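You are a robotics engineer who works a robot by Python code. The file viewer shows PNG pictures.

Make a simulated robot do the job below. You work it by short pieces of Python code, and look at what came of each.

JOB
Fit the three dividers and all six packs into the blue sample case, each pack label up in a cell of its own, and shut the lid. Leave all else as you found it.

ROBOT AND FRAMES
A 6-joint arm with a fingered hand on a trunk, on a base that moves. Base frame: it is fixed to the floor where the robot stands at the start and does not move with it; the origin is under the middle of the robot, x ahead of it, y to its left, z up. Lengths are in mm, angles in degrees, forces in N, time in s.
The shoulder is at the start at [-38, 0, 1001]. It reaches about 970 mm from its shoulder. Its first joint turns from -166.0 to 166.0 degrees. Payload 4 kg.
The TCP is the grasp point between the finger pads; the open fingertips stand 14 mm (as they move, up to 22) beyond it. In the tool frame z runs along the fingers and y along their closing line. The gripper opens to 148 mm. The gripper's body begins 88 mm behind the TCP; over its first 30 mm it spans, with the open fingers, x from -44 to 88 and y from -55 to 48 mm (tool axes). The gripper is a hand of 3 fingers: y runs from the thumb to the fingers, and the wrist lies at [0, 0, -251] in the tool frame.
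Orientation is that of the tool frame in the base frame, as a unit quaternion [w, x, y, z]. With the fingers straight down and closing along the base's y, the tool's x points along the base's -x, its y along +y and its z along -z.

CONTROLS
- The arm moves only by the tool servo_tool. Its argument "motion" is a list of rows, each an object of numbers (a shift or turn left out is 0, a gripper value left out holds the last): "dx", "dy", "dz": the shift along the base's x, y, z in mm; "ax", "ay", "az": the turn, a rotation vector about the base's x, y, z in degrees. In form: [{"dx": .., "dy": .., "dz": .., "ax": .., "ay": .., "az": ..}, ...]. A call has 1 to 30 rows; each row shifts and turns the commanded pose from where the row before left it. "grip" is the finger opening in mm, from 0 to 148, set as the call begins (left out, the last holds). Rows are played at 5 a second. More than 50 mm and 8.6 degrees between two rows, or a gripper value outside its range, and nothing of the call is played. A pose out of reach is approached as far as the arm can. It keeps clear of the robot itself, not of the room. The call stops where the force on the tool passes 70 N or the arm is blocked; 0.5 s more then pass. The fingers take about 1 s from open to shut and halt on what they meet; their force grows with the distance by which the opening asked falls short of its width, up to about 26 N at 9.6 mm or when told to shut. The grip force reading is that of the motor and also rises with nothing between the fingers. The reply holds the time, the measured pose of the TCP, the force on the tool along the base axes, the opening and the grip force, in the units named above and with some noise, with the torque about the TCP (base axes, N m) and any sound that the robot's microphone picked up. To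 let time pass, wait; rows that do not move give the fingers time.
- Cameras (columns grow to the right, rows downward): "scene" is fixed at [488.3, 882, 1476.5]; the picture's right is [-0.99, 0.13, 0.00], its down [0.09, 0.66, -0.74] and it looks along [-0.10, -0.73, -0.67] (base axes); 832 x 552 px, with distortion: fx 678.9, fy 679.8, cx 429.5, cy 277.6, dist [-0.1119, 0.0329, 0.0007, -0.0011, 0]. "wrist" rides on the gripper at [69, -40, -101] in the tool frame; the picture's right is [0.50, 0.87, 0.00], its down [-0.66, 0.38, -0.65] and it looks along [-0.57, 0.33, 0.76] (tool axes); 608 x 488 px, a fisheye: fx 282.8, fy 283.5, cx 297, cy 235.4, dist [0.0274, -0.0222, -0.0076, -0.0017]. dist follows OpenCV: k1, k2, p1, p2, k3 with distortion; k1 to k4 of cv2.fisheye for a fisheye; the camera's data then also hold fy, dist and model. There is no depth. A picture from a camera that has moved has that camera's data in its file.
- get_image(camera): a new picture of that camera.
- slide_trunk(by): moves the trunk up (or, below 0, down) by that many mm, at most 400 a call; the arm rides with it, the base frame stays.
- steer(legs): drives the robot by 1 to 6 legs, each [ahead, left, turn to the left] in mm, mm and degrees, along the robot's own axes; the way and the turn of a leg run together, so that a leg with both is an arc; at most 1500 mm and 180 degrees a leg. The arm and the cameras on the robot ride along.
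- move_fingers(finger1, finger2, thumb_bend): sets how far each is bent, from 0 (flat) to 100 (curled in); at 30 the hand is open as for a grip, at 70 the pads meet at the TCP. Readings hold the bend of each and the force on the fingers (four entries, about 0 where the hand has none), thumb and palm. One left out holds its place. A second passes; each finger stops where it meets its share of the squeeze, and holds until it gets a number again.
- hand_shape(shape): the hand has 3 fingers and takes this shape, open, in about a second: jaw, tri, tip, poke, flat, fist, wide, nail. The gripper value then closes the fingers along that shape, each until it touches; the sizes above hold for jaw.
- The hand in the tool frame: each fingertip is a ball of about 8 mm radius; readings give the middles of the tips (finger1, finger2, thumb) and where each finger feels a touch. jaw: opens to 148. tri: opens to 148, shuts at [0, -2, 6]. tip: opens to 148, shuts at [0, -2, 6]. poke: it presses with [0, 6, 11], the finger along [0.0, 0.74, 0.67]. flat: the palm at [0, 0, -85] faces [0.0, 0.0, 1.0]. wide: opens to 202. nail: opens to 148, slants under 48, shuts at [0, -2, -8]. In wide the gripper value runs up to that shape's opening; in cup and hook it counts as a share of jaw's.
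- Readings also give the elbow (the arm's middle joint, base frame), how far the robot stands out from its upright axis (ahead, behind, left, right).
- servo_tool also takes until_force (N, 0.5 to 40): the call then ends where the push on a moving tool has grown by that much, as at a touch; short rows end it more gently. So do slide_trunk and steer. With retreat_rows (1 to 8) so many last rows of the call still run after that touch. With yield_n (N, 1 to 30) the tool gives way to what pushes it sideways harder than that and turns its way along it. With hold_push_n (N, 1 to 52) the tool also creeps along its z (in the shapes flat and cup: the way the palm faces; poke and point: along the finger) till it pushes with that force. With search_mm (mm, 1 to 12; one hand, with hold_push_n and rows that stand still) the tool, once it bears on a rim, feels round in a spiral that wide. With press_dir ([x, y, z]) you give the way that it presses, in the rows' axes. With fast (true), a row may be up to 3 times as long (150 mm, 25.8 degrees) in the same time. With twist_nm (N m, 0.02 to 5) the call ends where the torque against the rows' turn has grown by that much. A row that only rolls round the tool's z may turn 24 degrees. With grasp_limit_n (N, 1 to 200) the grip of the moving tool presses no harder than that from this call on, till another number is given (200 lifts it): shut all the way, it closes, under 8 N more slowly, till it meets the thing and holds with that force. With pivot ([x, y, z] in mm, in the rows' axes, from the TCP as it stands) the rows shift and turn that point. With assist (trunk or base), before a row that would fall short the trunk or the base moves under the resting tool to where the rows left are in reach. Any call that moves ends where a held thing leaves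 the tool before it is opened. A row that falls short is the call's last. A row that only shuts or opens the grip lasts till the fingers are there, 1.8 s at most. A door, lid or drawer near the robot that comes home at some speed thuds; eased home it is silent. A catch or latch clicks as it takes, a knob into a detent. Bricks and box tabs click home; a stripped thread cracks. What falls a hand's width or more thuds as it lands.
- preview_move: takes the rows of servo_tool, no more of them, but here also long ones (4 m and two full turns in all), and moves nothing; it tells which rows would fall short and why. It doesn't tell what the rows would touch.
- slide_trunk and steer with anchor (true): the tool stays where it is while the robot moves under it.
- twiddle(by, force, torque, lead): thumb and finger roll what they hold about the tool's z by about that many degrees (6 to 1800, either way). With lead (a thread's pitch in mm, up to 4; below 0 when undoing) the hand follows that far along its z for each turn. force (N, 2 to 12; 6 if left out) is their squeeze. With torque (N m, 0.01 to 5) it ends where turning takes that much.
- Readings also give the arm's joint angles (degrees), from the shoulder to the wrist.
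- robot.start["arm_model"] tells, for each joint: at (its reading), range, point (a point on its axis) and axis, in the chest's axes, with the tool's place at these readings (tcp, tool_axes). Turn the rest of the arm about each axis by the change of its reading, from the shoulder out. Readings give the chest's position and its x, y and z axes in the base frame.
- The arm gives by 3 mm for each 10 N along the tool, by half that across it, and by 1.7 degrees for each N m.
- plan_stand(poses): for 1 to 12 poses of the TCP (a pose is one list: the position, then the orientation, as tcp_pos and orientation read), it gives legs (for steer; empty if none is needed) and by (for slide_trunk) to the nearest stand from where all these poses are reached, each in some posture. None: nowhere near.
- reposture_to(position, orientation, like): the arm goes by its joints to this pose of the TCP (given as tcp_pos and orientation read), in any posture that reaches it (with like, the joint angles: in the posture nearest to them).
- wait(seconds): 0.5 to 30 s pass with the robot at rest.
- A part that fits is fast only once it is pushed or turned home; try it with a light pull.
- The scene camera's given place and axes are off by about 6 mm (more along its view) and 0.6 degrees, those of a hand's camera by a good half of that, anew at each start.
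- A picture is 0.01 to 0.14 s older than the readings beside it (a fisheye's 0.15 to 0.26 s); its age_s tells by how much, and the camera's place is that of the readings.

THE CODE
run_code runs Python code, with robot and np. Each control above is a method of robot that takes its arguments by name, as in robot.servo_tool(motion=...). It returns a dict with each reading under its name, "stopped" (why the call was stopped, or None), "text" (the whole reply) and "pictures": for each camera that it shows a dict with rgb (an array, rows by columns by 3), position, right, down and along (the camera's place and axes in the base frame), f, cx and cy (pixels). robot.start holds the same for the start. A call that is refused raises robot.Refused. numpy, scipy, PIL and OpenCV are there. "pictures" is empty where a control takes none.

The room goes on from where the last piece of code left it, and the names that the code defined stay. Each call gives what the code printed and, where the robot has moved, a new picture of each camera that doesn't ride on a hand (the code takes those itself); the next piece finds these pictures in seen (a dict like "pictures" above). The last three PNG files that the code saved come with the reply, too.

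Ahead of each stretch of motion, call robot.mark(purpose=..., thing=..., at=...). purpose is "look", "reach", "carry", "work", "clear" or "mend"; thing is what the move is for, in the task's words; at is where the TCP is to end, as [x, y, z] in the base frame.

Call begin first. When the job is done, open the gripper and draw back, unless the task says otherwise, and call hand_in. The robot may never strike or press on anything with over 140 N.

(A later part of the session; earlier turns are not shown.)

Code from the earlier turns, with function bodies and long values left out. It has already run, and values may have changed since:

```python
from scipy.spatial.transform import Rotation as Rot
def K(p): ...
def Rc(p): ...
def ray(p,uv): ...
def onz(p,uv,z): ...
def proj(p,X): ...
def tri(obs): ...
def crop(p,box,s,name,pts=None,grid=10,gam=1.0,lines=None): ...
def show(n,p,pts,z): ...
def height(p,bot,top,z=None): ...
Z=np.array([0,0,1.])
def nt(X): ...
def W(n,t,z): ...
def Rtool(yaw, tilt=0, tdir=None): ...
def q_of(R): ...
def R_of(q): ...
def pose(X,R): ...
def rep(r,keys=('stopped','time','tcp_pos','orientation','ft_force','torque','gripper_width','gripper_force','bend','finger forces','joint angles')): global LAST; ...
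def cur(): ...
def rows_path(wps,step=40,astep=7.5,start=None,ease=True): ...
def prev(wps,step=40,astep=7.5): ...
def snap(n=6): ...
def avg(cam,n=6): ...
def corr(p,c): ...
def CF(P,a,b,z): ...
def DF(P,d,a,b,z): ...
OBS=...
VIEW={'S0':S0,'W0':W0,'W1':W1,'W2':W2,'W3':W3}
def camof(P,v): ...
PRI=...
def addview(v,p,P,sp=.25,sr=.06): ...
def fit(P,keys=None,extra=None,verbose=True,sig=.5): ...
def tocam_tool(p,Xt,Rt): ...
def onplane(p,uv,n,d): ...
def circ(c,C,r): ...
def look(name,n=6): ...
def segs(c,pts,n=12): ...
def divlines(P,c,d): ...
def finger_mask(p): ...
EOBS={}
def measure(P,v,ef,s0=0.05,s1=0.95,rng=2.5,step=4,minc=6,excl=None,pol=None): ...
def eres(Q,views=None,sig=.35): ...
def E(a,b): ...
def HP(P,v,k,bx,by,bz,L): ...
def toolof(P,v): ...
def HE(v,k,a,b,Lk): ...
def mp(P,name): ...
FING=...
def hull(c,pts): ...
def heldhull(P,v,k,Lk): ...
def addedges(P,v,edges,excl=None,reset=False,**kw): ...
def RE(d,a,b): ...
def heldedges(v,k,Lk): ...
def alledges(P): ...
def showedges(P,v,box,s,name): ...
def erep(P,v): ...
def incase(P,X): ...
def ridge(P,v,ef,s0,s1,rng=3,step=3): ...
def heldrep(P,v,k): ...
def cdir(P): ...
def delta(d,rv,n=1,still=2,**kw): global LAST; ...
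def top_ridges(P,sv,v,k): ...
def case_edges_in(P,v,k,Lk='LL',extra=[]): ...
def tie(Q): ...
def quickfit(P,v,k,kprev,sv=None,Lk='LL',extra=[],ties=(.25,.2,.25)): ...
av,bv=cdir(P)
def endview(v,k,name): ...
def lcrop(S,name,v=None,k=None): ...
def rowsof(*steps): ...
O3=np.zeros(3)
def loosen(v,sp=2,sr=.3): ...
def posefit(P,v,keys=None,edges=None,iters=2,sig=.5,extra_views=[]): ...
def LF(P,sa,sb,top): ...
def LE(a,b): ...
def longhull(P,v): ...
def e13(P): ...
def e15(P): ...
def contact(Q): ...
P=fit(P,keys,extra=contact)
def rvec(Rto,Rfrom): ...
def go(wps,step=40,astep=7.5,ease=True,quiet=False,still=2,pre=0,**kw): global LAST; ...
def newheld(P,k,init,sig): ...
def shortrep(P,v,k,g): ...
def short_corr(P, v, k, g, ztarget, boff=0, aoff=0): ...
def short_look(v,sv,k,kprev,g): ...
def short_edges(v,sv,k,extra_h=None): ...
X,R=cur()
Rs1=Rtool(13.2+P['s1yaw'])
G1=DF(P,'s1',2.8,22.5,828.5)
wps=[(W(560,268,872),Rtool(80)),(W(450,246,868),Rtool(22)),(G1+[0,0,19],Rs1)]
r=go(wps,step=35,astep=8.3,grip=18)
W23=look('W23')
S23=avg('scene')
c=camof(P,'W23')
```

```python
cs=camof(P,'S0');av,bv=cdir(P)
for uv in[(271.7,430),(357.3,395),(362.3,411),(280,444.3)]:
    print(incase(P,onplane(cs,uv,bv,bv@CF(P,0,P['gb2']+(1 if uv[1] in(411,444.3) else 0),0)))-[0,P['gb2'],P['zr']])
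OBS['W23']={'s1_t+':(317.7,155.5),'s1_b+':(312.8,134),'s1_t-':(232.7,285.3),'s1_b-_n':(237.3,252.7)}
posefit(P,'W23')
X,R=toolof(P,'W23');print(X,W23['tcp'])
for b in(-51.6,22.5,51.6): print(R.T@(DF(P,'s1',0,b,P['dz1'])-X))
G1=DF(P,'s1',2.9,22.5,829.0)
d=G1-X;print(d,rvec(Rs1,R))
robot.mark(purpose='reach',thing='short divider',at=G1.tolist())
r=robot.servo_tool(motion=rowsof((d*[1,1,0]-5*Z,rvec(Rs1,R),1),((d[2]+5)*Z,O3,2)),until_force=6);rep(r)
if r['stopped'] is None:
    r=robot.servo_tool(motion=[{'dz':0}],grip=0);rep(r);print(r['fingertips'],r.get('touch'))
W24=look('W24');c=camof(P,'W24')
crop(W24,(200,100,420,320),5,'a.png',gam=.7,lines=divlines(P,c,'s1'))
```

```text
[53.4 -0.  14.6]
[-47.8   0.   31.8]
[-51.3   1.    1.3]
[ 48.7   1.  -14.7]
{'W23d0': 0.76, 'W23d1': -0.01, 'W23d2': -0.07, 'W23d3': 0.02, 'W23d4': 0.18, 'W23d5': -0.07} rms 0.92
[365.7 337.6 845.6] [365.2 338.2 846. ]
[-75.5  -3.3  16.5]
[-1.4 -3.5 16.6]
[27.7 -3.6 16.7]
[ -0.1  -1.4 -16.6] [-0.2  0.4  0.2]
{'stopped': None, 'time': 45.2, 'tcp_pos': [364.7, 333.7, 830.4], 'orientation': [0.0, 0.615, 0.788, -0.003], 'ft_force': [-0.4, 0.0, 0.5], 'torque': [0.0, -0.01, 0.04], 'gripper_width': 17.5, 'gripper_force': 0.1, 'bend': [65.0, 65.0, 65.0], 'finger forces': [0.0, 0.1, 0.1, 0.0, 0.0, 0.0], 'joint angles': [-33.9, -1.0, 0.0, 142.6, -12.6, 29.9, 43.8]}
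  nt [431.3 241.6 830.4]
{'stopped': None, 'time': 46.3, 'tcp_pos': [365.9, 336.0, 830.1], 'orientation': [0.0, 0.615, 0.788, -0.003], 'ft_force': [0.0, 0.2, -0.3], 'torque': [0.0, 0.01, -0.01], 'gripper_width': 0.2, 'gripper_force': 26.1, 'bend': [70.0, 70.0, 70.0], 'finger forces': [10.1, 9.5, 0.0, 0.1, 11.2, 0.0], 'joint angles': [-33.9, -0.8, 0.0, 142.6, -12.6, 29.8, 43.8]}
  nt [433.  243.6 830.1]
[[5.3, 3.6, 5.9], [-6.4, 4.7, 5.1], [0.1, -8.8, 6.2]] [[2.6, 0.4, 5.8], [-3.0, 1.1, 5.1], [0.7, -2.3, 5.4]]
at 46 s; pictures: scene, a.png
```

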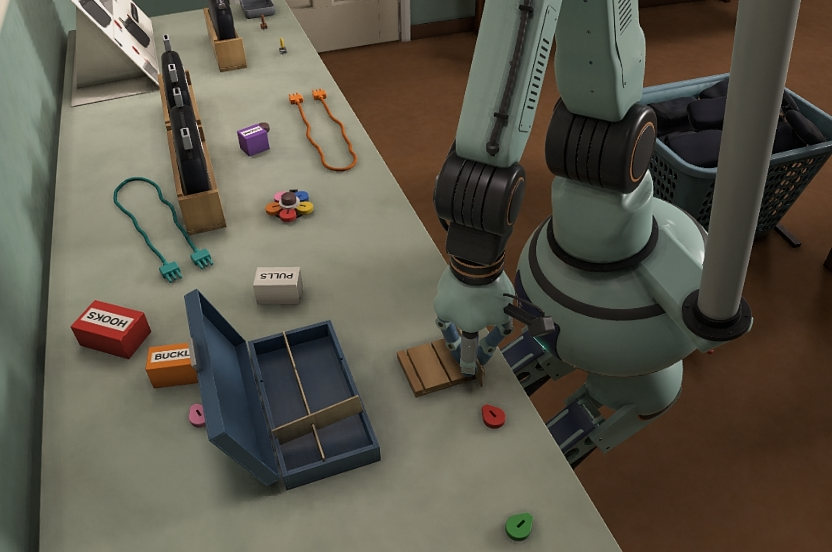

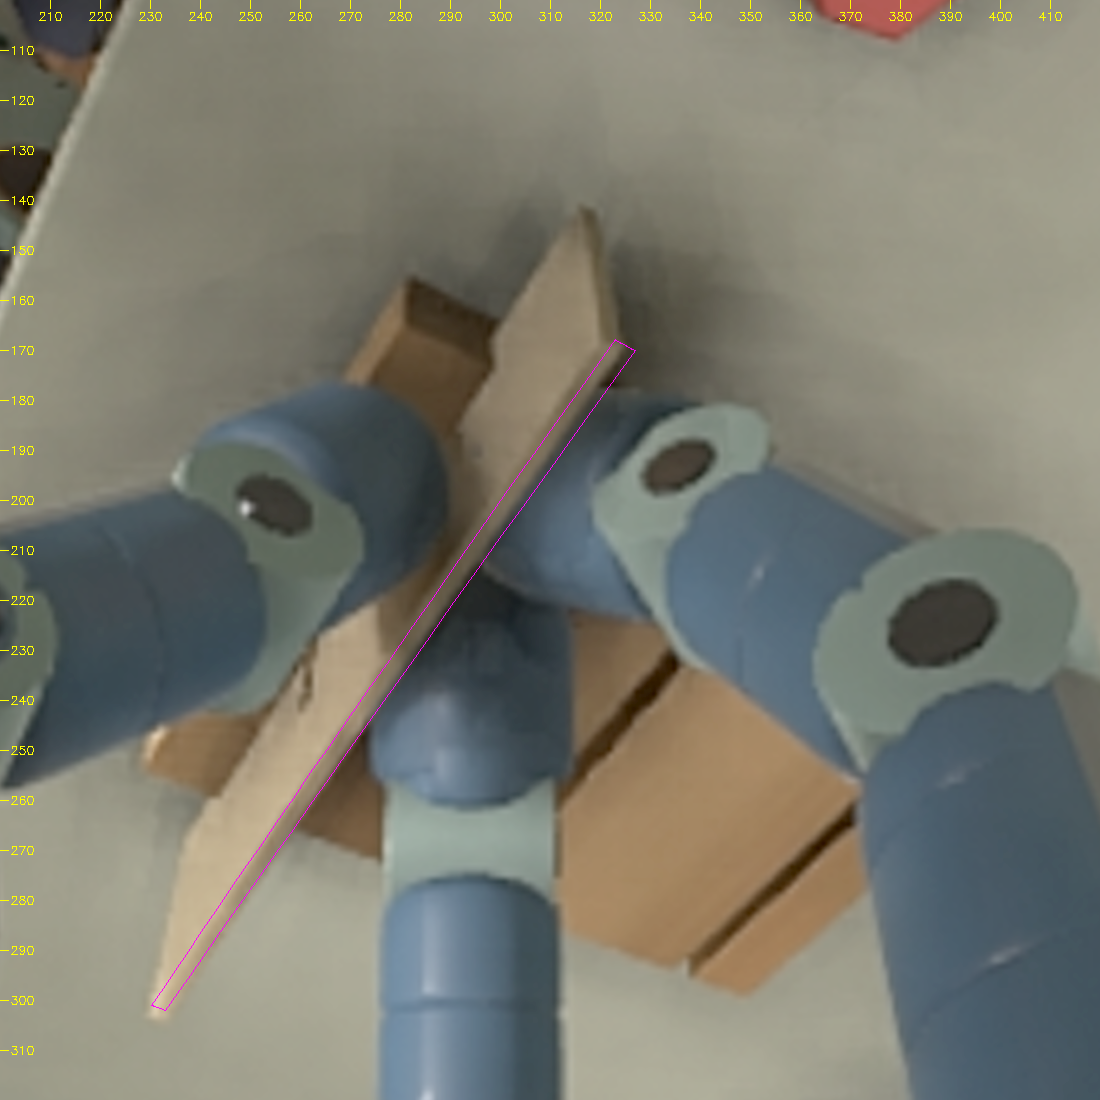

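```python
X,R=cur();yawC=13.2+P['cyaw']
robot.mark(purpose='carry',thing='short divider',at=CF(P,-22.5,P['gb1']+2.3,829).tolist())
wps=[(X+[0,0,14],R),(X+[0,0,36],R),(W(490,222,876),Rtool(48)),(W(585,196,874),Rtool(96)),(CF(P,-22.5,P['gb1']+2.3,864),Rtool(yawC+90))]
r=go(wps,step=22,astep=8,pre=1)
W25=look('W25');S25=avg('scene');VIEW['S25']=S25;loosen('W25',.8,.12)
crop(W25,(0,0,608,488),2,'a.png',gam=.7,grid=50)
crop(W25,(190,100,410,320),5.5,'b.png',gam=.6)
crop(S25,(240,310,390,460),7,'c.png',gam=.7)
```

```text
{'stopped': None, 'time': 50.0, 'tcp_pos': [552.2, 326.6, 863.8], 'orientation': [-0.001, -0.117, 0.993, -0.003], 'ft_force': [0.3, -0.2, 1.1], 'torque': [-0.01, 0.01, -0.01], 'gripper_width': 0.2, 'gripper_force': 25.8, 'bend': [71.0, 71.0, 70.0], 'finger forces': [0.0, 0.1, 0.0, 0.1, 26.2, 0.0], 'joint angles': [-14.4, 10.5, 0.0, 114.1, -4.2, 44.8, -73.0]}
  nt [612.2 191.9 863.8]
  rows 18 err [-0.8  0.3 -0.2] [-0.4  0.1 -0.5]
at 50 s; pictures: scene, a.png, b.png, c.png
```

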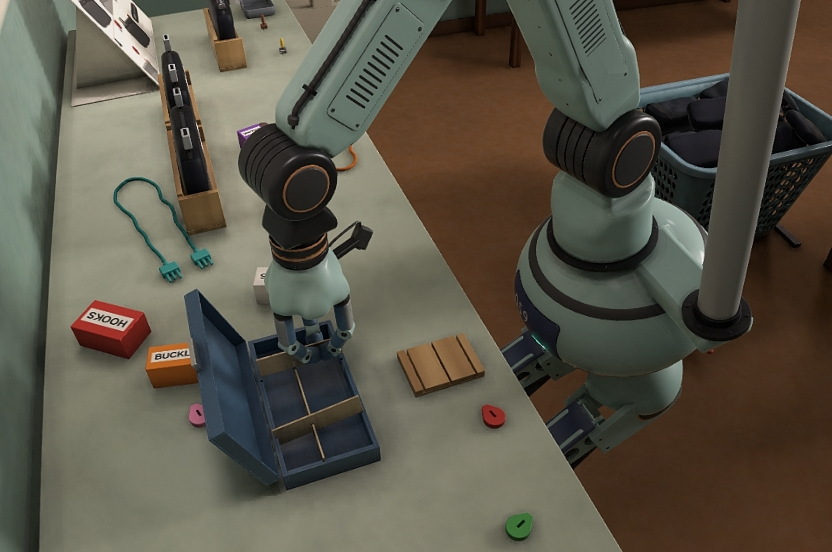

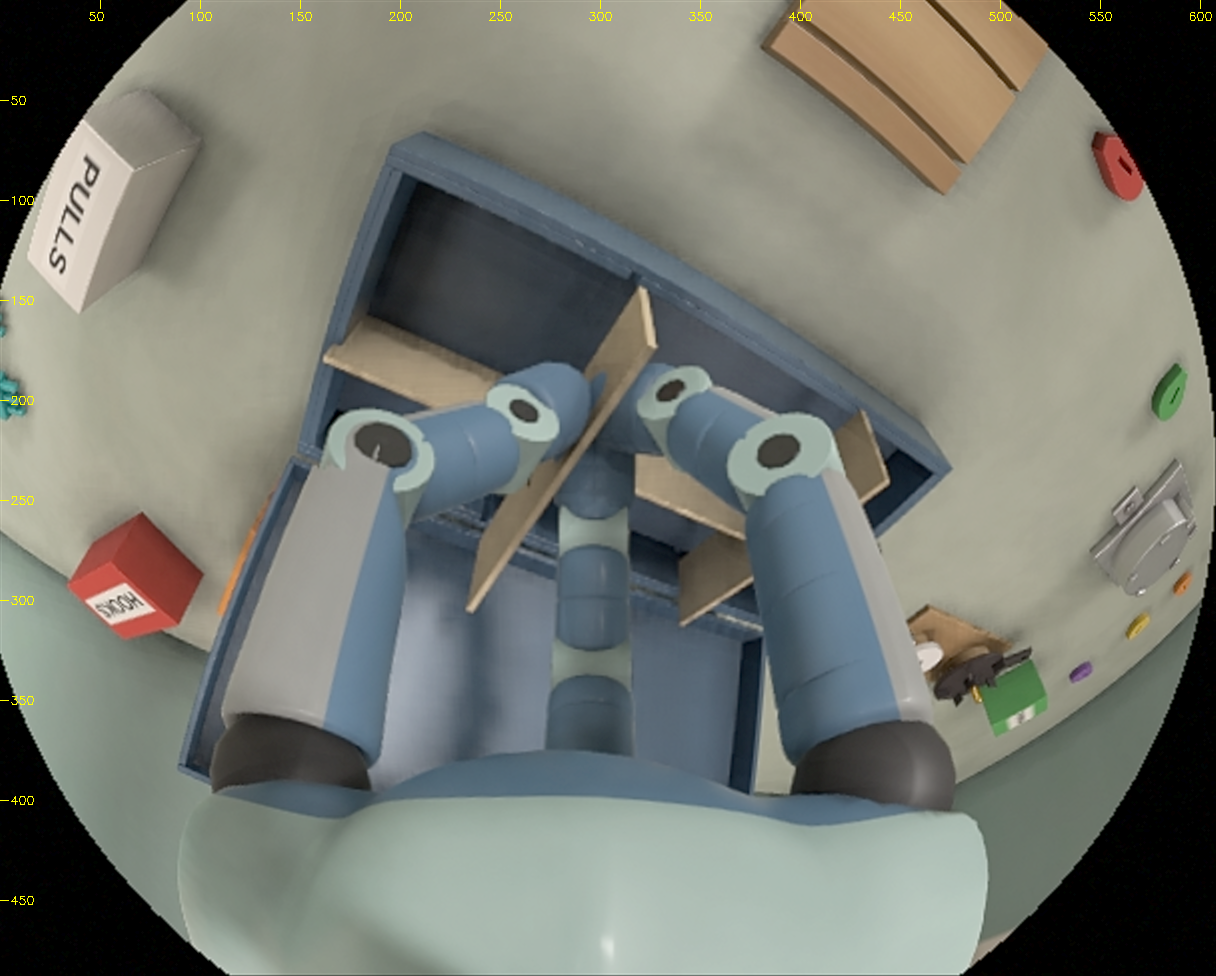

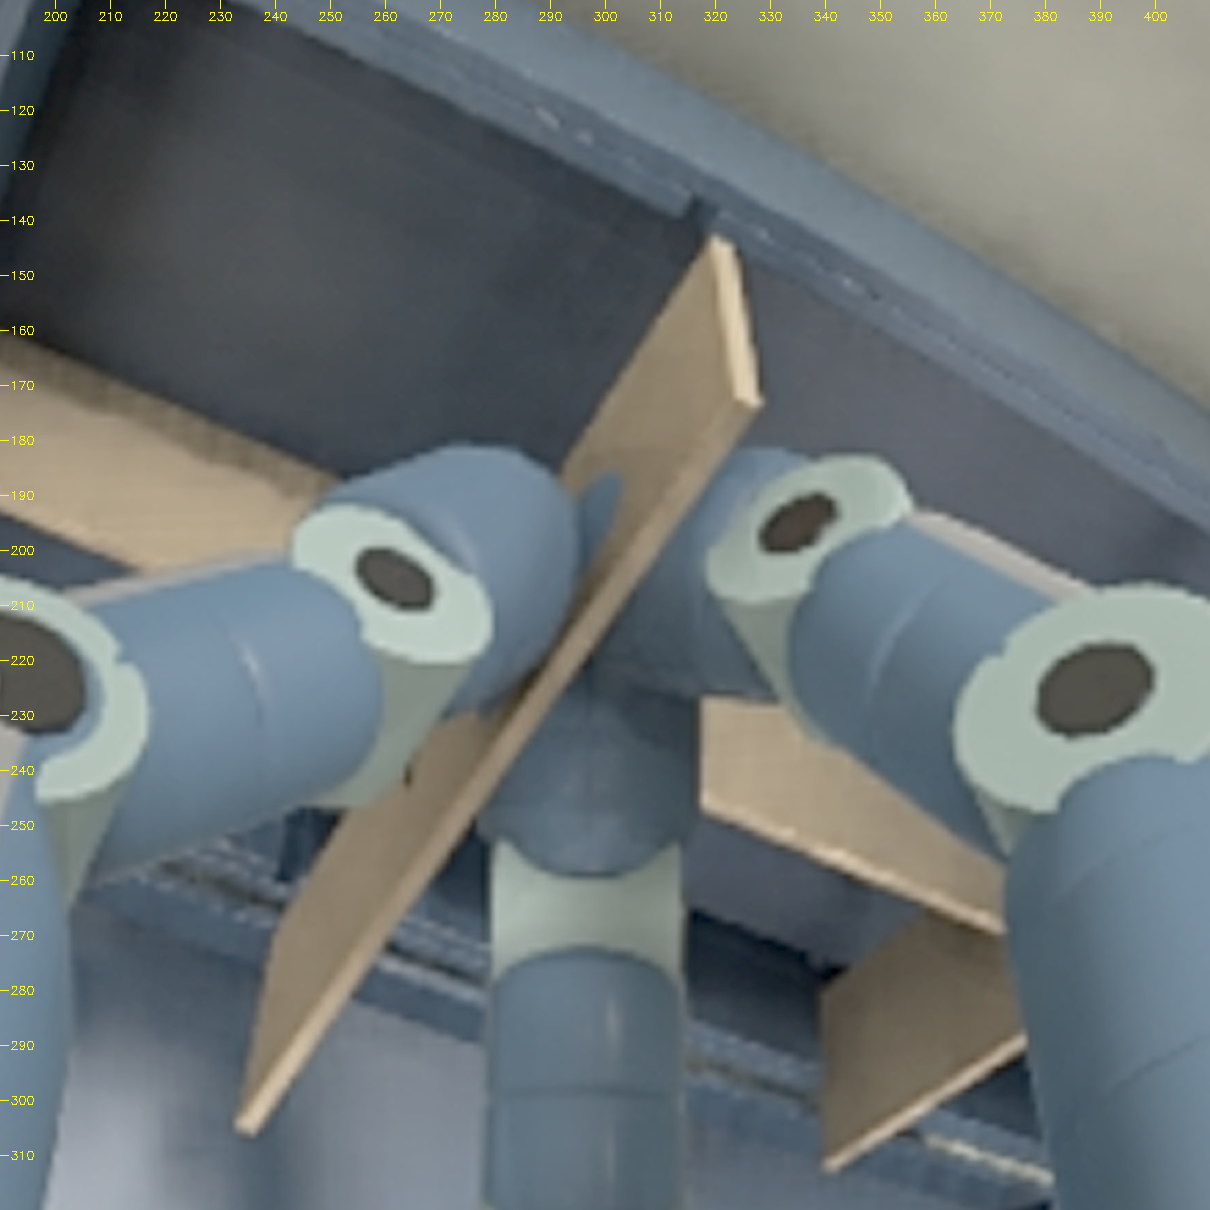

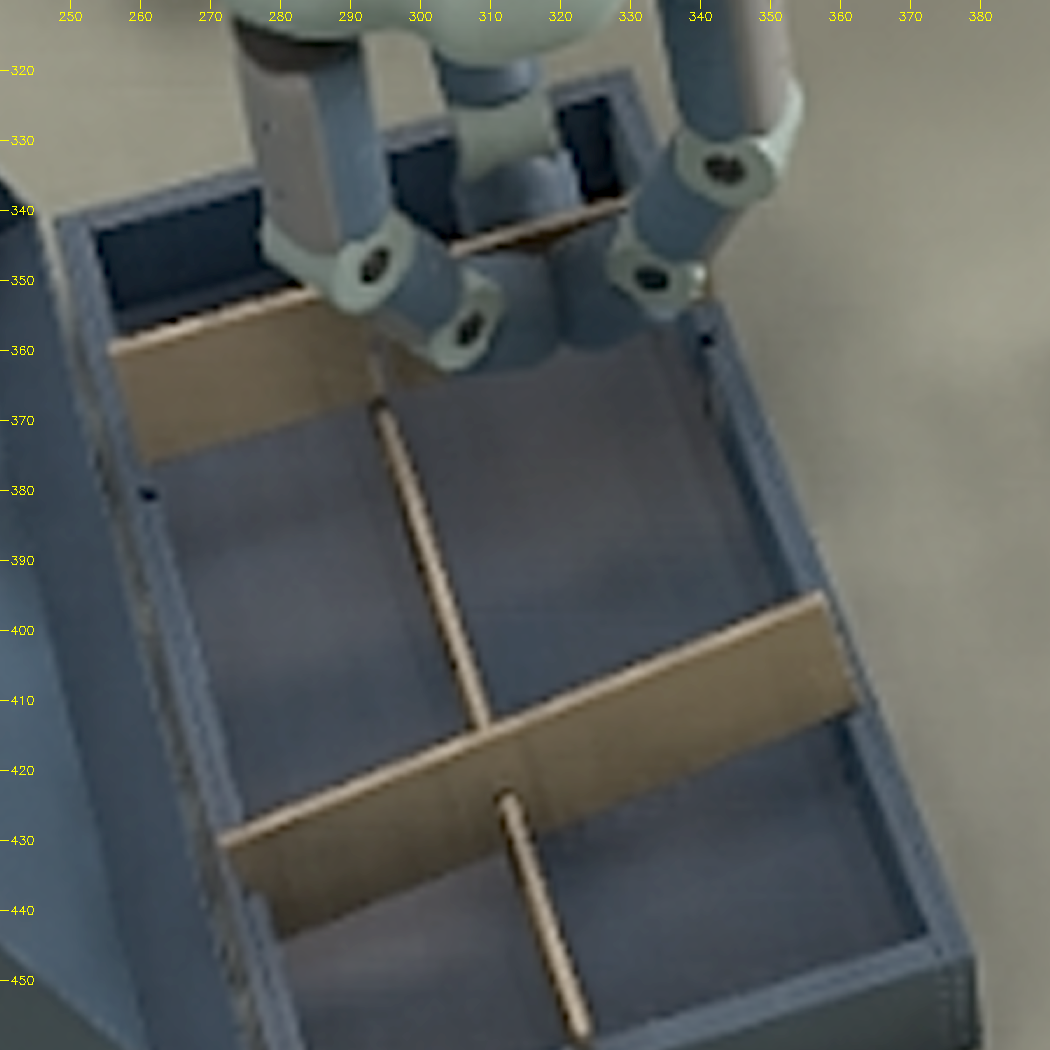

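```python
P.update(Ta=-47.8,Tb=0,Tz=31.8,Tp=9.7,Tw=0,Tr=0);PRI.update(Tb=(0,1),Tw=(0,1),Tr=(0,2))
def TF(P,u,s,w):
    # tilted divider: u 0 front..1 back, s side, w 0 top..1 bottom; case frame, from its front top corner
    Rm=Rot.from_euler('xyz',[P['Tr'],P['Tp'],P['Tw']],degrees=True).as_matrix()
    q=np.array([P['Ta'],P['gb2']+P['Tb'],P['zr']+P['Tz']])+Rm@np.array([u*P['sL'],s*P['dth']/2,-w*(P['dz1']-P['dz0'])])
    return CF(P,*q)
def TE(a,b):
    f=lambda P:(TF(P,*a),TF(P,*b));f.nm=f'TE{a}{b}';return f
def thull(P,v): return hull(camof(P,v),[TF(P,u,s,w) for u in(0,1) for s in(-1,1) for w in(0,1)])
mp2=mp
def mp(P,name):
    if name.startswith('T:'): return TF(P,*eval(name[2:]))
    return mp2(P,name)
newheld(P,'I_',(-22.3,-1.7,-.5,0,0,0),(2,1.5,1,2,3,2))
OBS['W25']={'H:W25:I_:sL:(1,-1,1)':(319.7,142.5),'H:W25:I_:sL:(1,1,1)':(323.5,144.5),'H:W25:I_:sL:(1,1,0)':(328.7,173.7),'H:W25:I_:sL:(-1,0,0)':(234.3,306),'H:W25:I_:sL:(-1,-1,1)':(239.5,270),'gc_1F_-1_1_t':(315.7,135.3),'gc_1F_1_1_t':(321,138),
 'T:(1,0,0)':(340.7,312.7),'T:(0,-1,1)':(430,205),'T:(0,0,0)':(444,241.5)}
OBS['S25']={'H:W25:I_:sL:(-1,0,0)':(255.7,360),'H:W25:I_:sL:(-1,1,1)':(260.5,376.3),'T:(1,0,0)':(271.7,430),'T:(0,0,0)':(357.3,395),'T:(0,1,1)':(362.3,411)}
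se=short_edges('W25','S25','I_',thull)
def e25(P):
    se(P)
    addedges(P,'S25',[(TE((0,1,1),(1,1,1)),.08,.45),(TE((0,1,1),(1,1,1)),.65,.92)],rng=1.5,minc=4);EOBS['S25'].append(ridge(P,'S25',TE((0,0,0),(1,0,0)),.05,.95,rng=2.5))
    addedges(P,'W25',[TE((0,1,0),(1,1,0)),TE((0,-1,0),(1,-1,0)),(TE((0,1,0),(0,1,1)),.1,.9),(TE((1,-1,0),(1,-1,1)),.05,.4)],FING,rng=1.5)
posefit(P,'W25',keys=['I_'+a for a in 'xyzrpw']+['Ta','Tb','Tz','Tp','Tw','Tr','Ea','Ew'],edges=e25,iters=3,extra_views=['S25'])
o=shortrep(P,'W25','I_','gb1')
for u in(0,1):
    for w in(0,1): print('T',u,w,(incase(P,TF(P,u,0,w))-[0,P['gb2'],P['zr']]).round(2).tolist())
erep(P,'W25')
showedges(P,'W25',(140,60,490,320),3.6,'a.png')
crop(W25,(405,185,480,255),14,'b.png',gam=.6,grid=5)
```

```text
{'W25d0': -1.7, 'W25d1': 0.63, 'W25d2': 0.12, 'W25d3': -0.02, 'W25d4': -0.1, 'W25d5': 0.08, 'I_x': -21.87, 'I_y': -1.21, 'I_z': -0.69, 'I_r': -0.56, 'I_p': 0.57, 'I_w': -0.85, 'Ta': -48.01, 'Tb': -0.59, 'Tz': 30.61, 'Tp': 8.77, 'Tw': 0.72, 'Tr': -0.45, 'Ea': 0.03, 'Ew': 0.11} rms 0.65
front top [-52.47, 0.07, 41.41]
front bot [-52.86, 0.25, 11.35]
back  top [51.13, 0.76, 40.06]
back  bot [50.74, 0.94, 10.0]
T 0 0 [-48.01, -0.59, 30.61]
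T 0 1 [-52.59, -0.88, 0.89]
T 1 0 [54.38, 0.71, 14.8]
T 1 1 [49.8, 0.41, -14.91]
   W25 ot_FR-ot_BR 32 -0.03 +- 0.08
   W25 it_FR-it_BR 22 0.04 +- 0.13
   W25 ot_FL-ot_BL 9 0.08 +- 0.04
   W25 it_FL-it_BL 7 -0.10 +- 0.06
   W25 ob_FL-ot_FL 5 -0.01 +- 0.06
   W25 it_FR-it_FL 58 -0.02 +- 0.30
   W25 LE(1, -1, 1)(1, 1, 1) 16 -0.01 +- 0.07
   W25 I_(-1, 1, 0)(1, 1, 0) 15 0.05 +- 0.06
   W25 I_(-1, -1, 1)(1, -1, 1) 15 -0.07 +- 0.15
   W25 I_(1, 1, 0)(1, 1, 1) 5 -0.02 +- 0.08
   W25 I_(1, -1, 0)(1, -1, 1) 5 0.21 +- 0.09
   W25 I_(-1, -1, 0)(-1, -1, 1) 4 -0.14 +- 0.03
   W25 I_(-1, -1, 0)(1, -1, 0) 8 -0.00 +- 0.09
   W25 TE(0, 1, 0)(1, 1, 0) 9 -0.78 +- 0.07
   W25 TE(0, -1, 0)(1, -1, 0) 10 0.89 +- 0.05
   W25 TE(0, 1, 0)(0, 1, 1) 7 -0.06 +- 0.07
at 50 s; pictures: a.png, b.png
```

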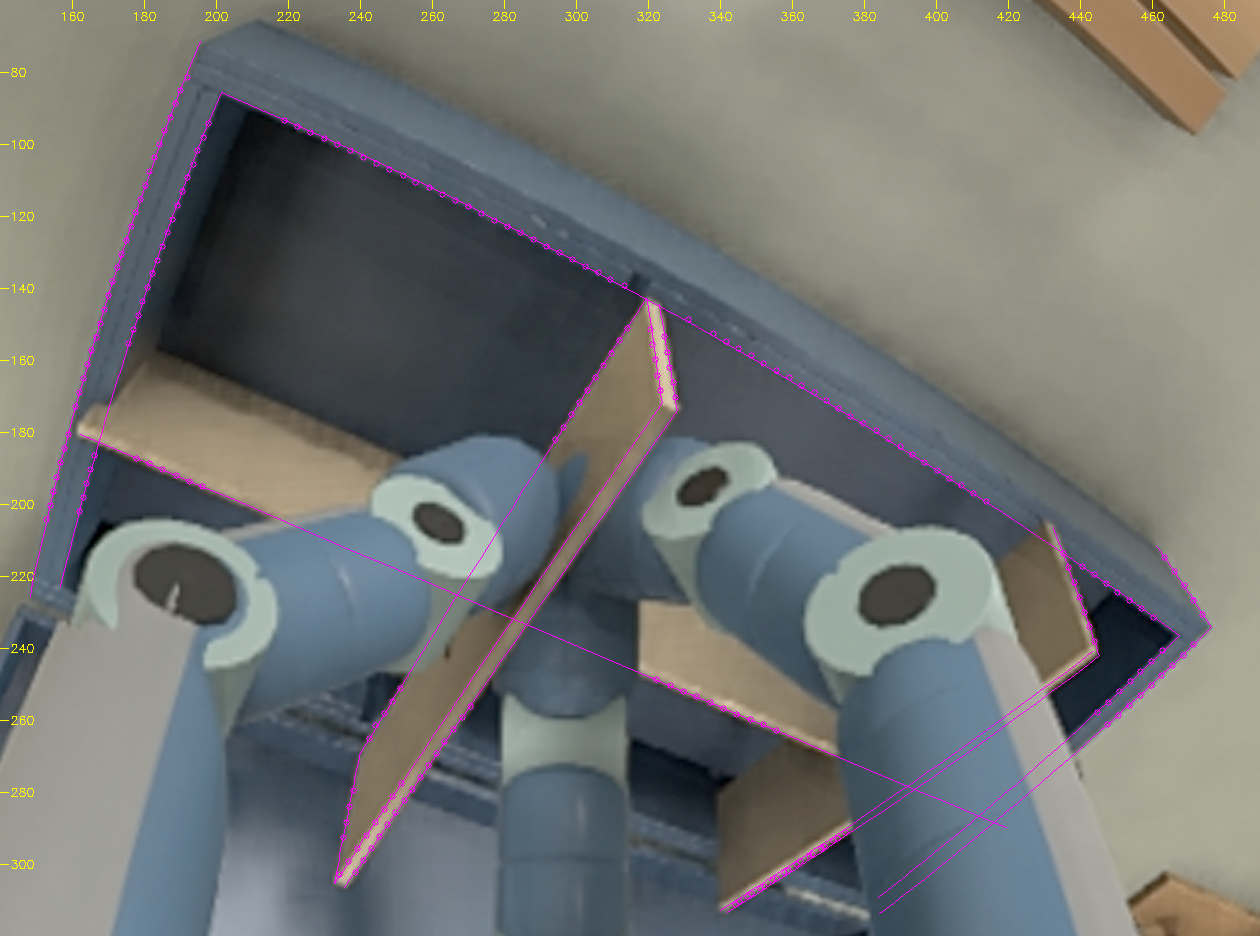

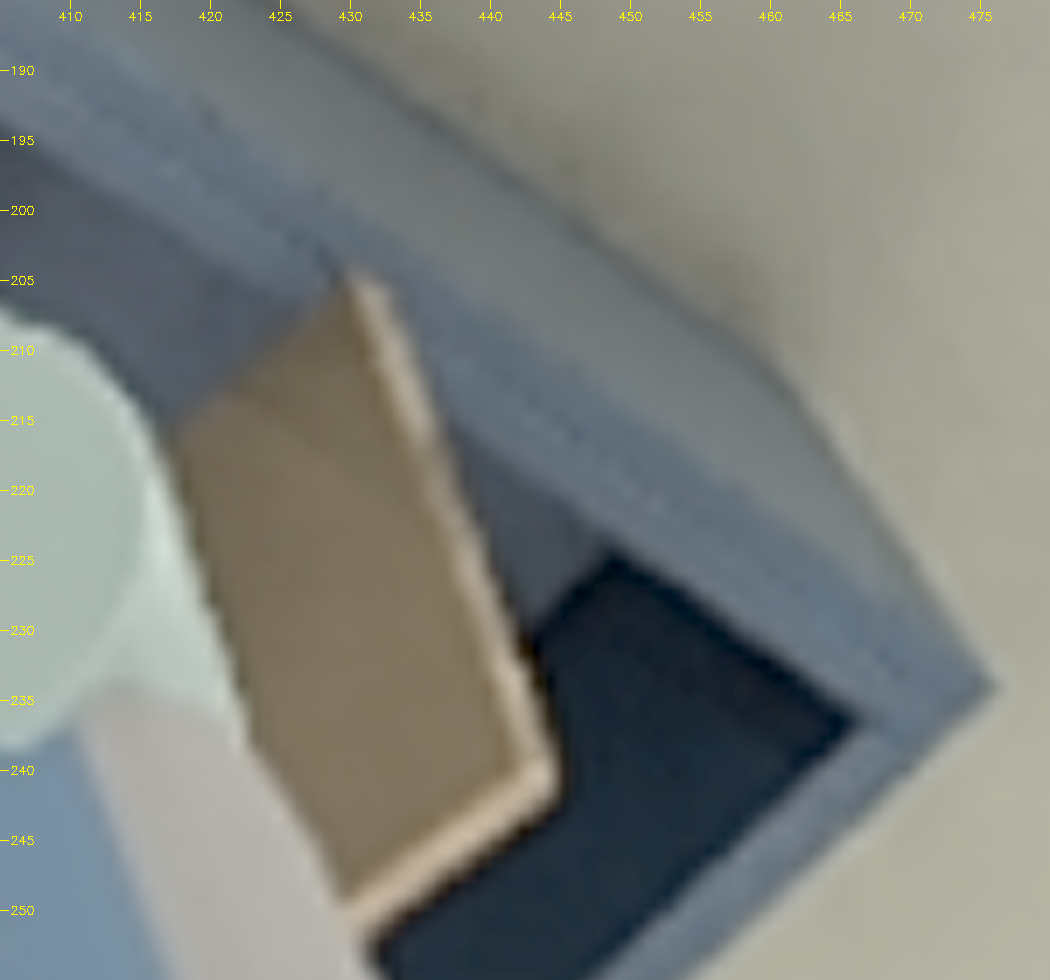

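```python
def short_look(v,sv,k,kprev,g,eh=None,sig=(.4,.3,.3,.7,1.5,.7)):
    w=look(v);VIEW[sv]=avg('scene');loosen(v,1.0,.15)
    newheld(P,k,[P[kprev+a] for a in 'xyzrpw'],sig)
    posefit(P,v,keys=[k+a for a in 'xyzrpw'],edges=short_edges(v,sv,k,eh),iters=5,extra_views=[sv])
    o=shortrep(P,v,k,g);c=camof(P,v);gn=g[-1]
    gl=lambda c,s:segs(c,[mp(P,f'gc_{gn}{s}_{a}_{b}_t') for a,b in[(1,0),(1,1),(-1,1),(-1,0)]])
    crop(w,(295,125,345,185),12,'a.png',gam=.55,grid=5,lines=[gl(c,'F'),segs(c,[HP(P,v,k,a,b,cc,P['sL']) for a,b,cc in[(.8,-1,1),(1,-1,1),(1,1,1),(.8,1,1)]])])
    crop(w,(215,240,275,310),10,'b.png',gam=.55,grid=5,lines=[gl(c,'B'),segs(c,[HP(P,v,k,a,b,cc,P['sL']) for a,b,cc in[(-.8,-1,1),(-1,-1,1),(-1,1,1),(-.8,1,1)]])])
    u=proj(camof(P,'S0'),mp(P,f'g_{gn}B'))
    crop(VIEW[sv],(int(u[0])-15,int(u[1])-45,int(u[0])+100,int(u[1])+15),9,'c.png',gam=.65)
    return o
d,rv=short_corr(P,'W25','I_','gb1',2.2,boff=-0.1,aoff=.3);print(d.round(2).tolist(),rv.round(2).tolist())
r=robot.servo_tool(motion=rowsof((d*[1,1,.3],rv,1),(d*[0,0,.7],O3,2))+[{'dz':0}]*2,until_force=5);rep(r)
o=short_look('W26','S26','J_','I_','gb1',thull)
```

```text
[1.05, -0.12, -8.76] [-0.16, -0.81, -0.38]
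{'stopped': None, 'time': 51.3, 'tcp_pos': [553.6, 324.7, 856.2], 'orientation': [0.006, -0.117, 0.993, -0.005], 'ft_force': [0.0, -0.3, 0.3], 'torque': [-0.03, -0.03, 0.01], 'gripper_width': 0.2, 'gripper_force': 26.1, 'bend': [71.0, 71.0, 70.0], 'finger forces': [0.0, 0.0, 0.0, 0.0, 26.2, 0.1], 'joint angles': [-14.5, 10.9, 0.0, 115.1, -5.2, 42.7, -72.2]}
  nt [613.1 189.7 856.2]
{'W26d0': -0.36, 'W26d1': 0.25, 'W26d2': -0.31, 'W26d3': -0.02, 'W26d4': -0.1, 'W26d5': 0.03, 'J_x': -21.91, 'J_y': -1.21, 'J_z': -0.74, 'J_r': -0.57, 'J_p': 0.73, 'J_w': -0.89} rms 0.28
front top [-52.75, -0.99, 33.34]
front bot [-52.8, -0.98, 3.27]
back  top [50.85, -0.31, 33.19]
back  bot [50.81, -0.3, 3.12]
at 51 s; pictures: scene, a.png, b.png, c.png
```

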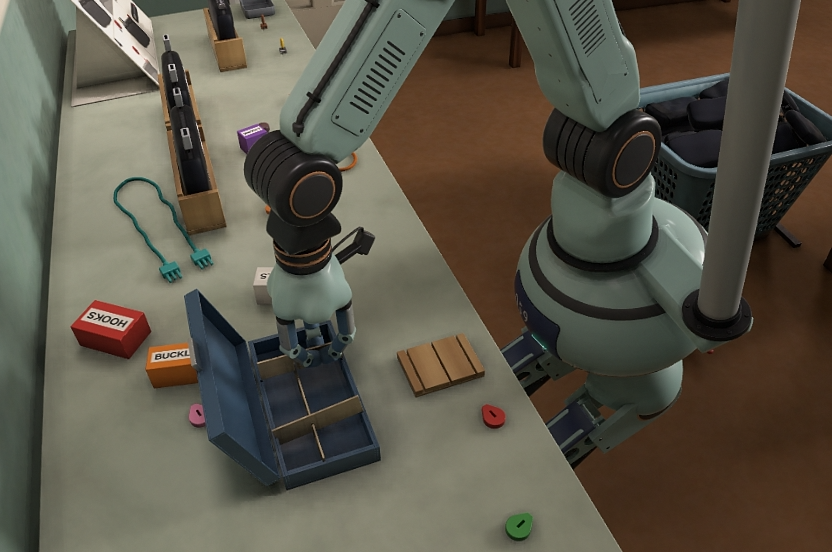

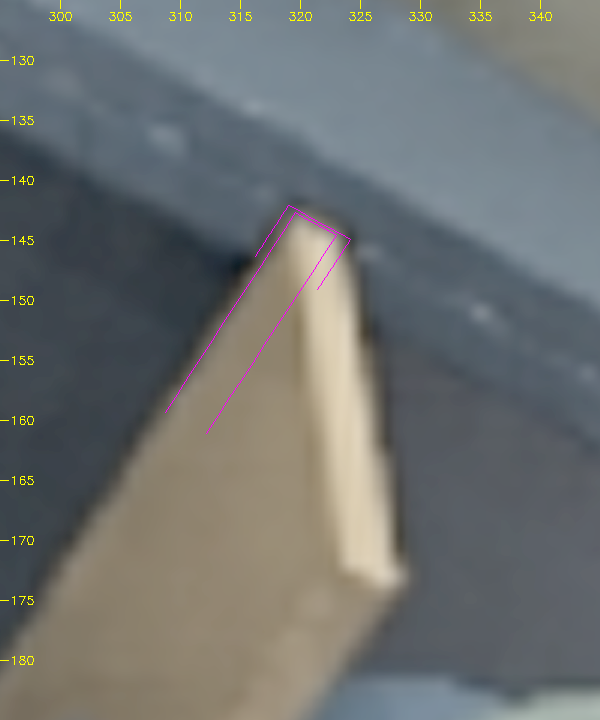

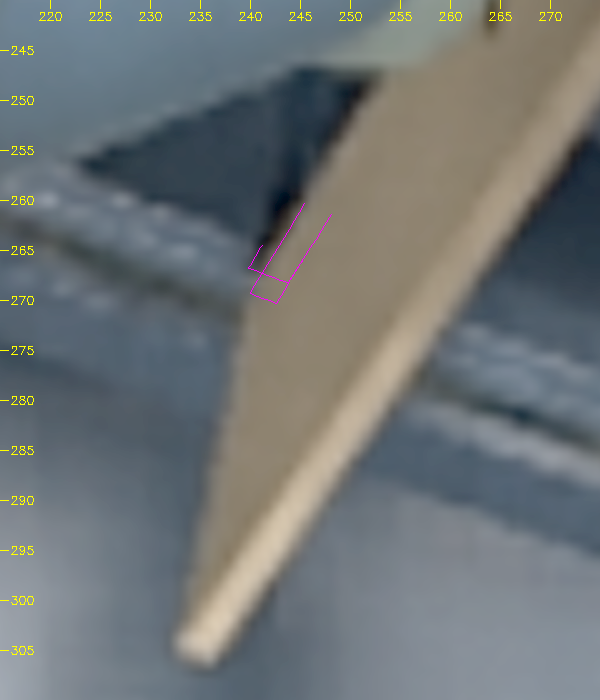

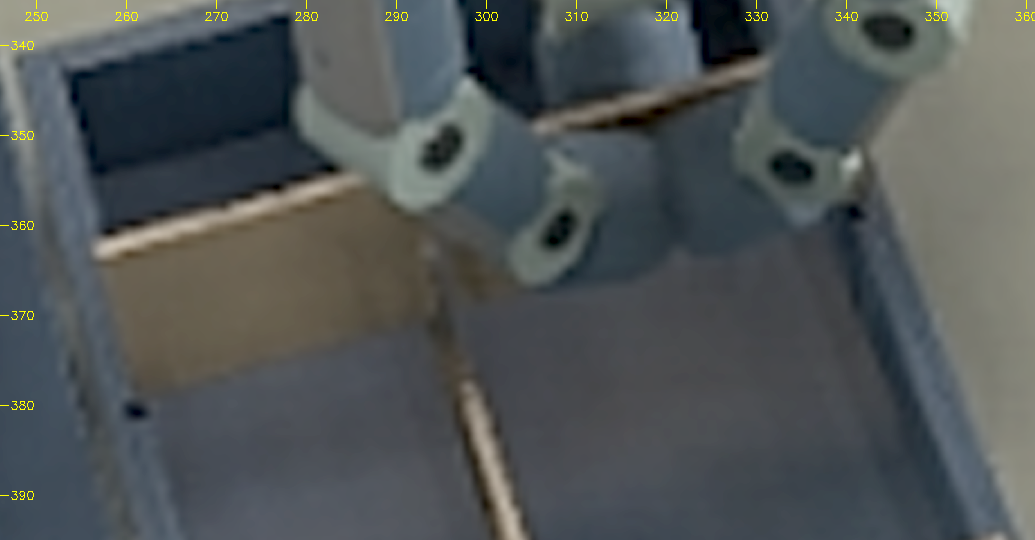

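```python
d,rv=short_corr(P,'W26','J_','gb1',1.5,boff=0,aoff=.25);rv[:2]=0;print(d.round(2).tolist(),rv.round(2).tolist())
r=robot.servo_tool(motion=rowsof((d,rv,1))+[{'dz':0}]*2);rep(r)
o=short_look('W27','S27','K_','J_','gb1',thull)
```

```text
[0.98, 1.06, -1.73] [0.0, 0.0, -0.38]
{'stopped': None, 'time': 51.9, 'tcp_pos': [554.6, 326.9, 853.5], 'orientation': [0.006, -0.114, 0.994, -0.004], 'ft_force': [0.0, 0.3, -1.0], 'torque': [-0.01, -0.02, -0.02], 'gripper_width': 0.2, 'gripper_force': 25.6, 'bend': [71.0, 71.0, 70.0], 'finger forces': [0.0, 0.0, 0.0, 0.1, 26.2, 0.0], 'joint angles': [-14.6, 11.4, 0.0, 114.9, -5.2, 42.5, -71.5]}
  nt [614.6 191.6 853.5]
{'W27d0': 0.26, 'W27d1': 0.11, 'W27d2': 0.33, 'W27d3': -0.01, 'W27d4': 0.01, 'W27d5': 0.08, 'K_x': -21.94, 'K_y': -1.19, 'K_z': -0.65, 'K_r': -0.58, 'K_p': 0.78, 'K_w': -0.87} rms 0.25
front top [-50.84, 0.42, 30.81]
front bot [-50.92, 0.43, 0.75]
back  top [52.77, 0.14, 30.54]
back  bot [52.69, 0.16, 0.47]
at 52 s; pictures: scene, a.png, b.png, c.png
```

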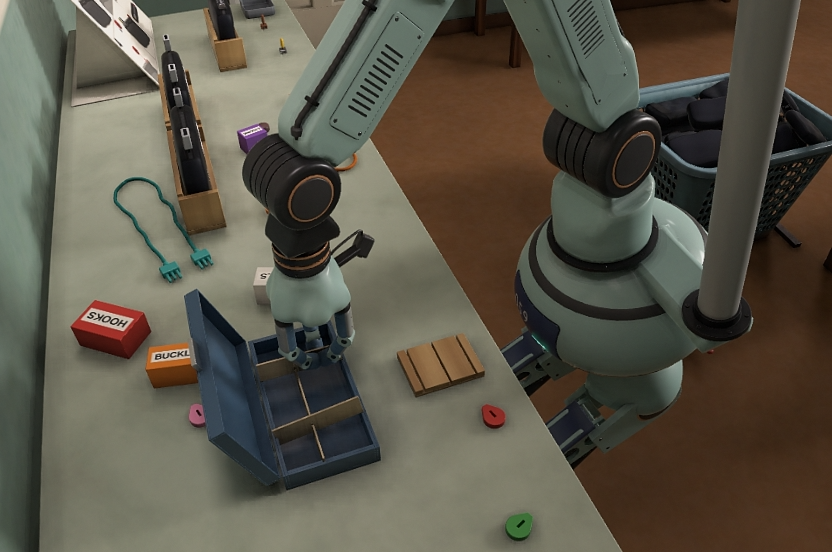

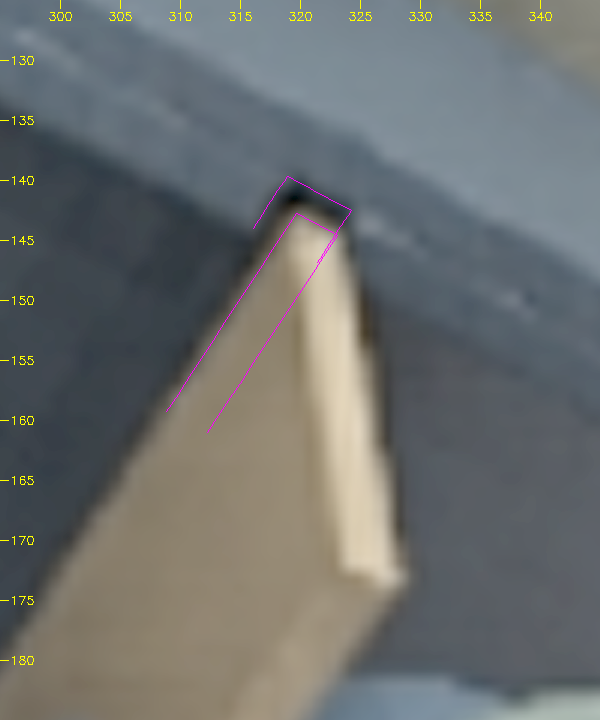

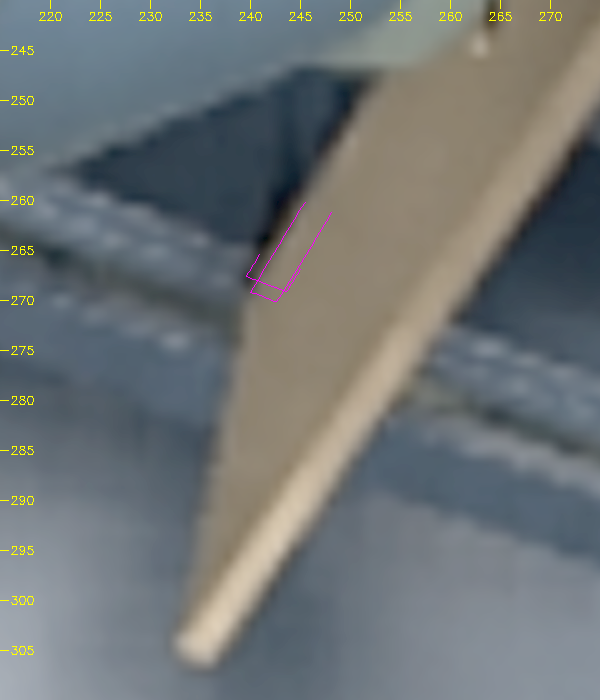

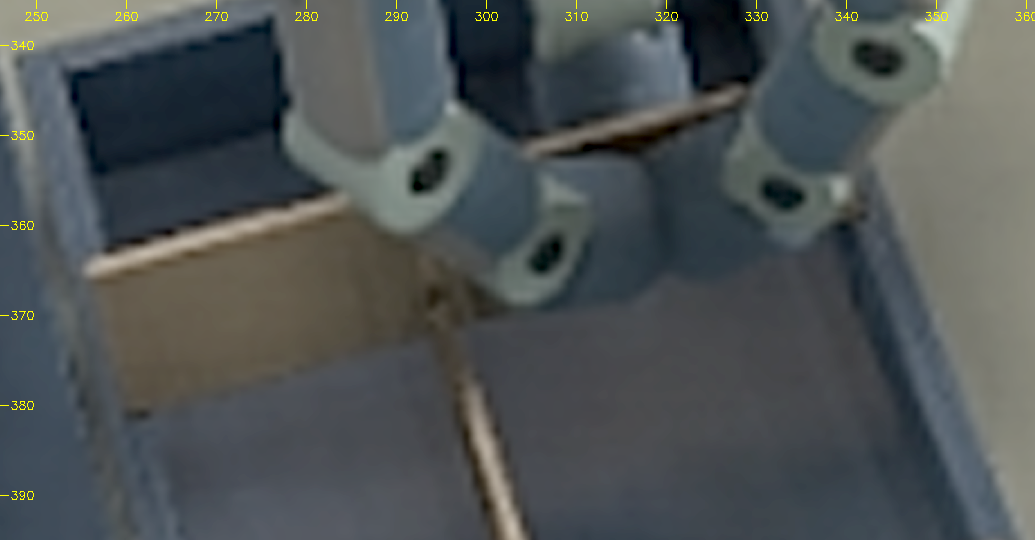

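```python
r=robot.servo_tool(motion=rowsof((-0.55*av-0.3*bv,0.1*Z,1),(-5*Z,O3,2))+[{'dz':0}]*2,until_force=4);rep(r)
o=short_look('W28','S28','M_','K_','gb1',thull,sig=(.4,.3,.3,.7,3,.7))
```

```text
{'stopped': None, 'time': 53.1, 'tcp_pos': [554.5, 326.4, 849.1], 'orientation': [0.007, -0.114, 0.993, -0.004], 'ft_force': [-0.7, -0.6, 1.6], 'torque': [0.01, -0.02, -0.02], 'gripper_width': 0.2, 'gripper_force': 26.2, 'bend': [70.0, 71.0, 70.0], 'finger forces': [0.0, 0.0, 0.0, 0.0, 26.4, 0.0], 'joint angles': [-14.5, 11.9, 0.0, 115.2, -5.3, 41.6, -71.4]}
  nt [614.4 191.2 849.1]
{'W28d0': -0.31, 'W28d1': 0.28, 'W28d2': -0.19, 'W28d3': -0.01, 'W28d4': -0.04, 'W28d5': 0.05, 'M_x': -21.48, 'M_y': -0.94, 'M_z': -1.25, 'M_r': -0.51, 'M_p': -2.88, 'M_w': -0.96} rms 0.39
front top [-51.35, 0.57, 23.69]
front bot [-49.43, 0.54, -6.32]
back  top [52.05, 0.56, 30.29]
back  bot [53.97, 0.52, 0.28]
at 53 s; pictures: scene, a.png, b.png, c.png
```

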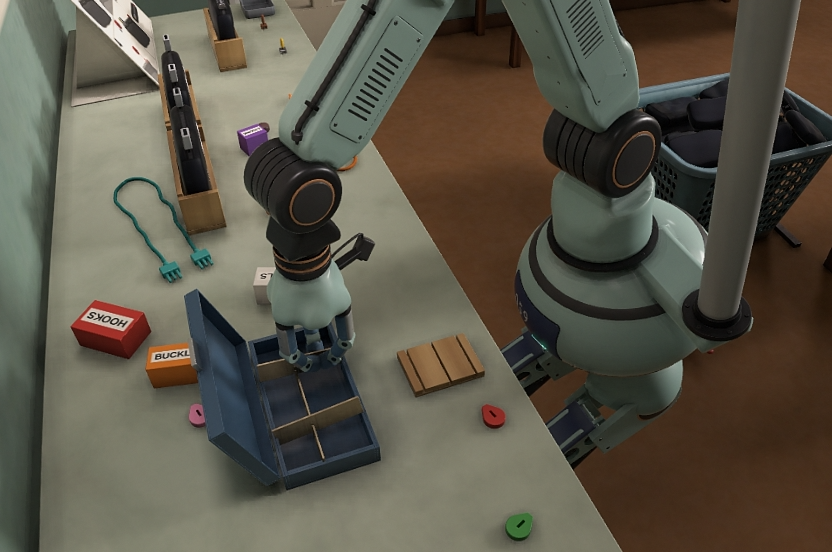

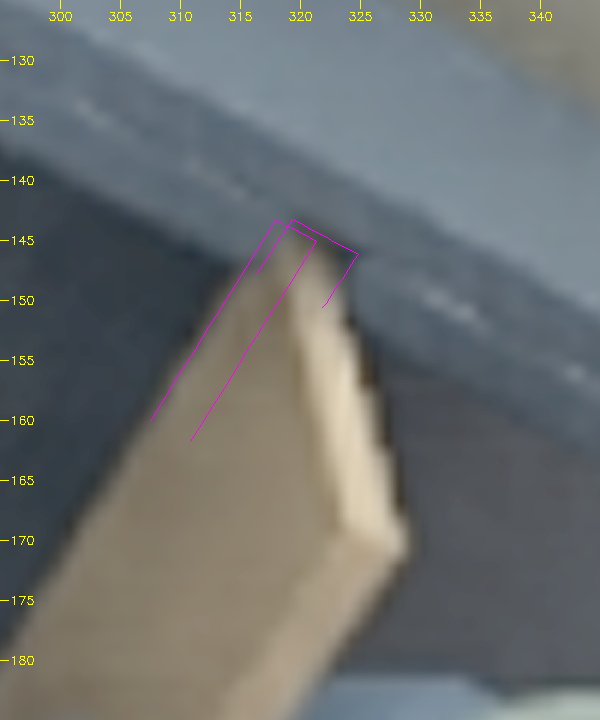

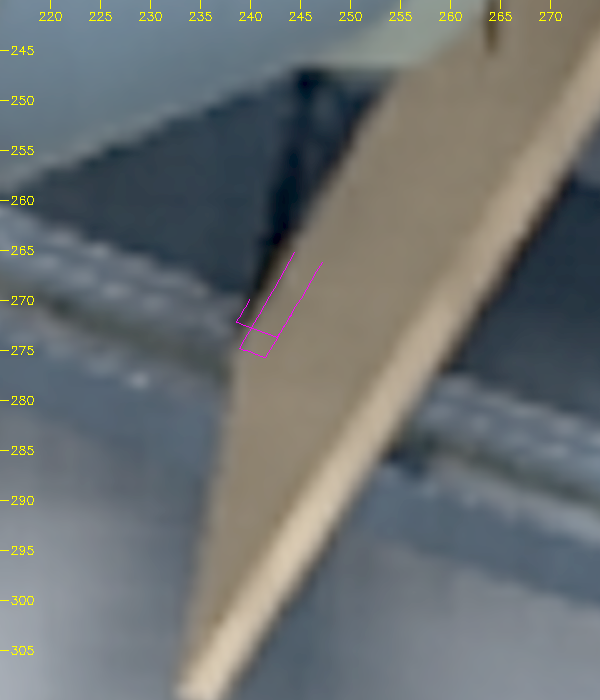

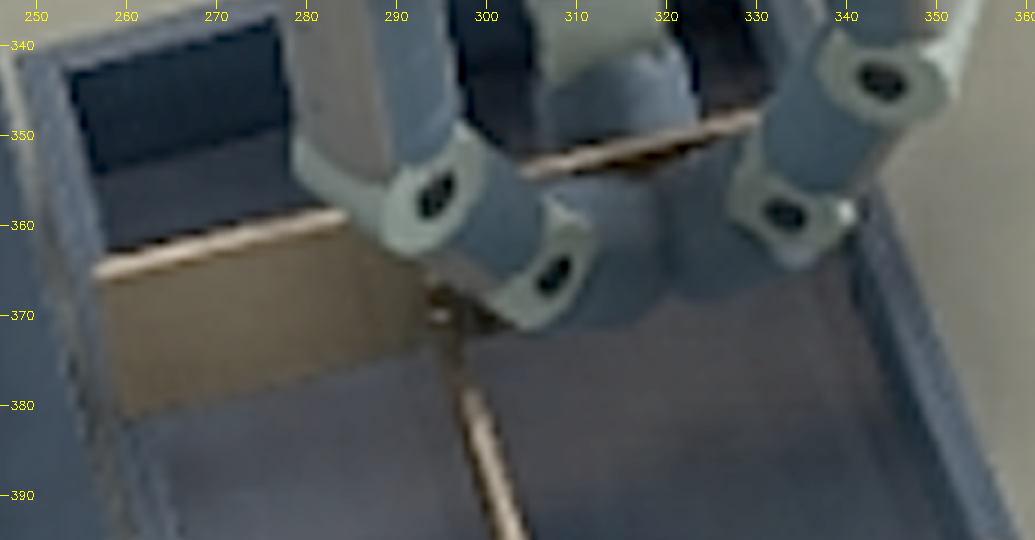

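```python
robot.mark(purpose='mend',thing='short divider',at=CF(P,-22,P['gb1']+1.2,829).tolist())
X,R=toolof(P,'W28');C=HP(P,'W28','M_',-1,0,1,P['sL'])
rv=1.5*bv
d=C-1.7*av-0.6*bv+0.6*Z+Rot.from_rotvec(np.radians(rv)).apply(X-C)-X;print(d@av,d@bv,d[2])
r=robot.servo_tool(motion=rowsof((d,rv,3))+[{'dz':0}]*2);rep(r)
for a in 'xyzrpw': P['tmp_'+a]=P['M_'+a]
P['tmp_p']=-1.2
o=short_look('W29','S29','N_','tmp_','gb1',thull,sig=(.4,.3,.3,.7,3,.7))
```

```text
-1.0157489297387816 -0.6000000000000578 2.5560605033919046
{'stopped': None, 'time': 54.2, 'tcp_pos': [553.0, 325.2, 850.7], 'orientation': [-0.006, -0.114, 0.993, -0.005], 'ft_force': [0.7, 0.3, 0.4], 'torque': [0.03, -0.02, 0.02], 'gripper_width': 0.2, 'gripper_force': 26.5, 'bend': [70.0, 71.0, 70.0], 'finger forces': [0.0, 0.1, 0.0, 0.0, 26.2, 0.0], 'joint angles': [-14.2, 12.2, 0.0, 114.1, -4.4, 43.7, -72.5]}
  nt [612.6 190.3 850.7]
{'W29d0': 1.03, 'W29d1': 0.04, 'W29d2': -0.15, 'W29d3': -0.03, 'W29d4': -0.03, 'W29d5': -0.01, 'N_x': -21.62, 'N_y': -1.17, 'N_z': -1.25, 'N_r': -0.66, 'N_p': -0.95, 'N_w': -0.94} rms 0.35
front top [-52.28, -0.19, 27.93]
front bot [-52.17, -0.12, -2.13]
back  top [51.33, -0.31, 28.29]
back  bot [51.44, -0.24, -1.77]
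at 54 s; pictures: scene, a.png, b.png, c.png
```

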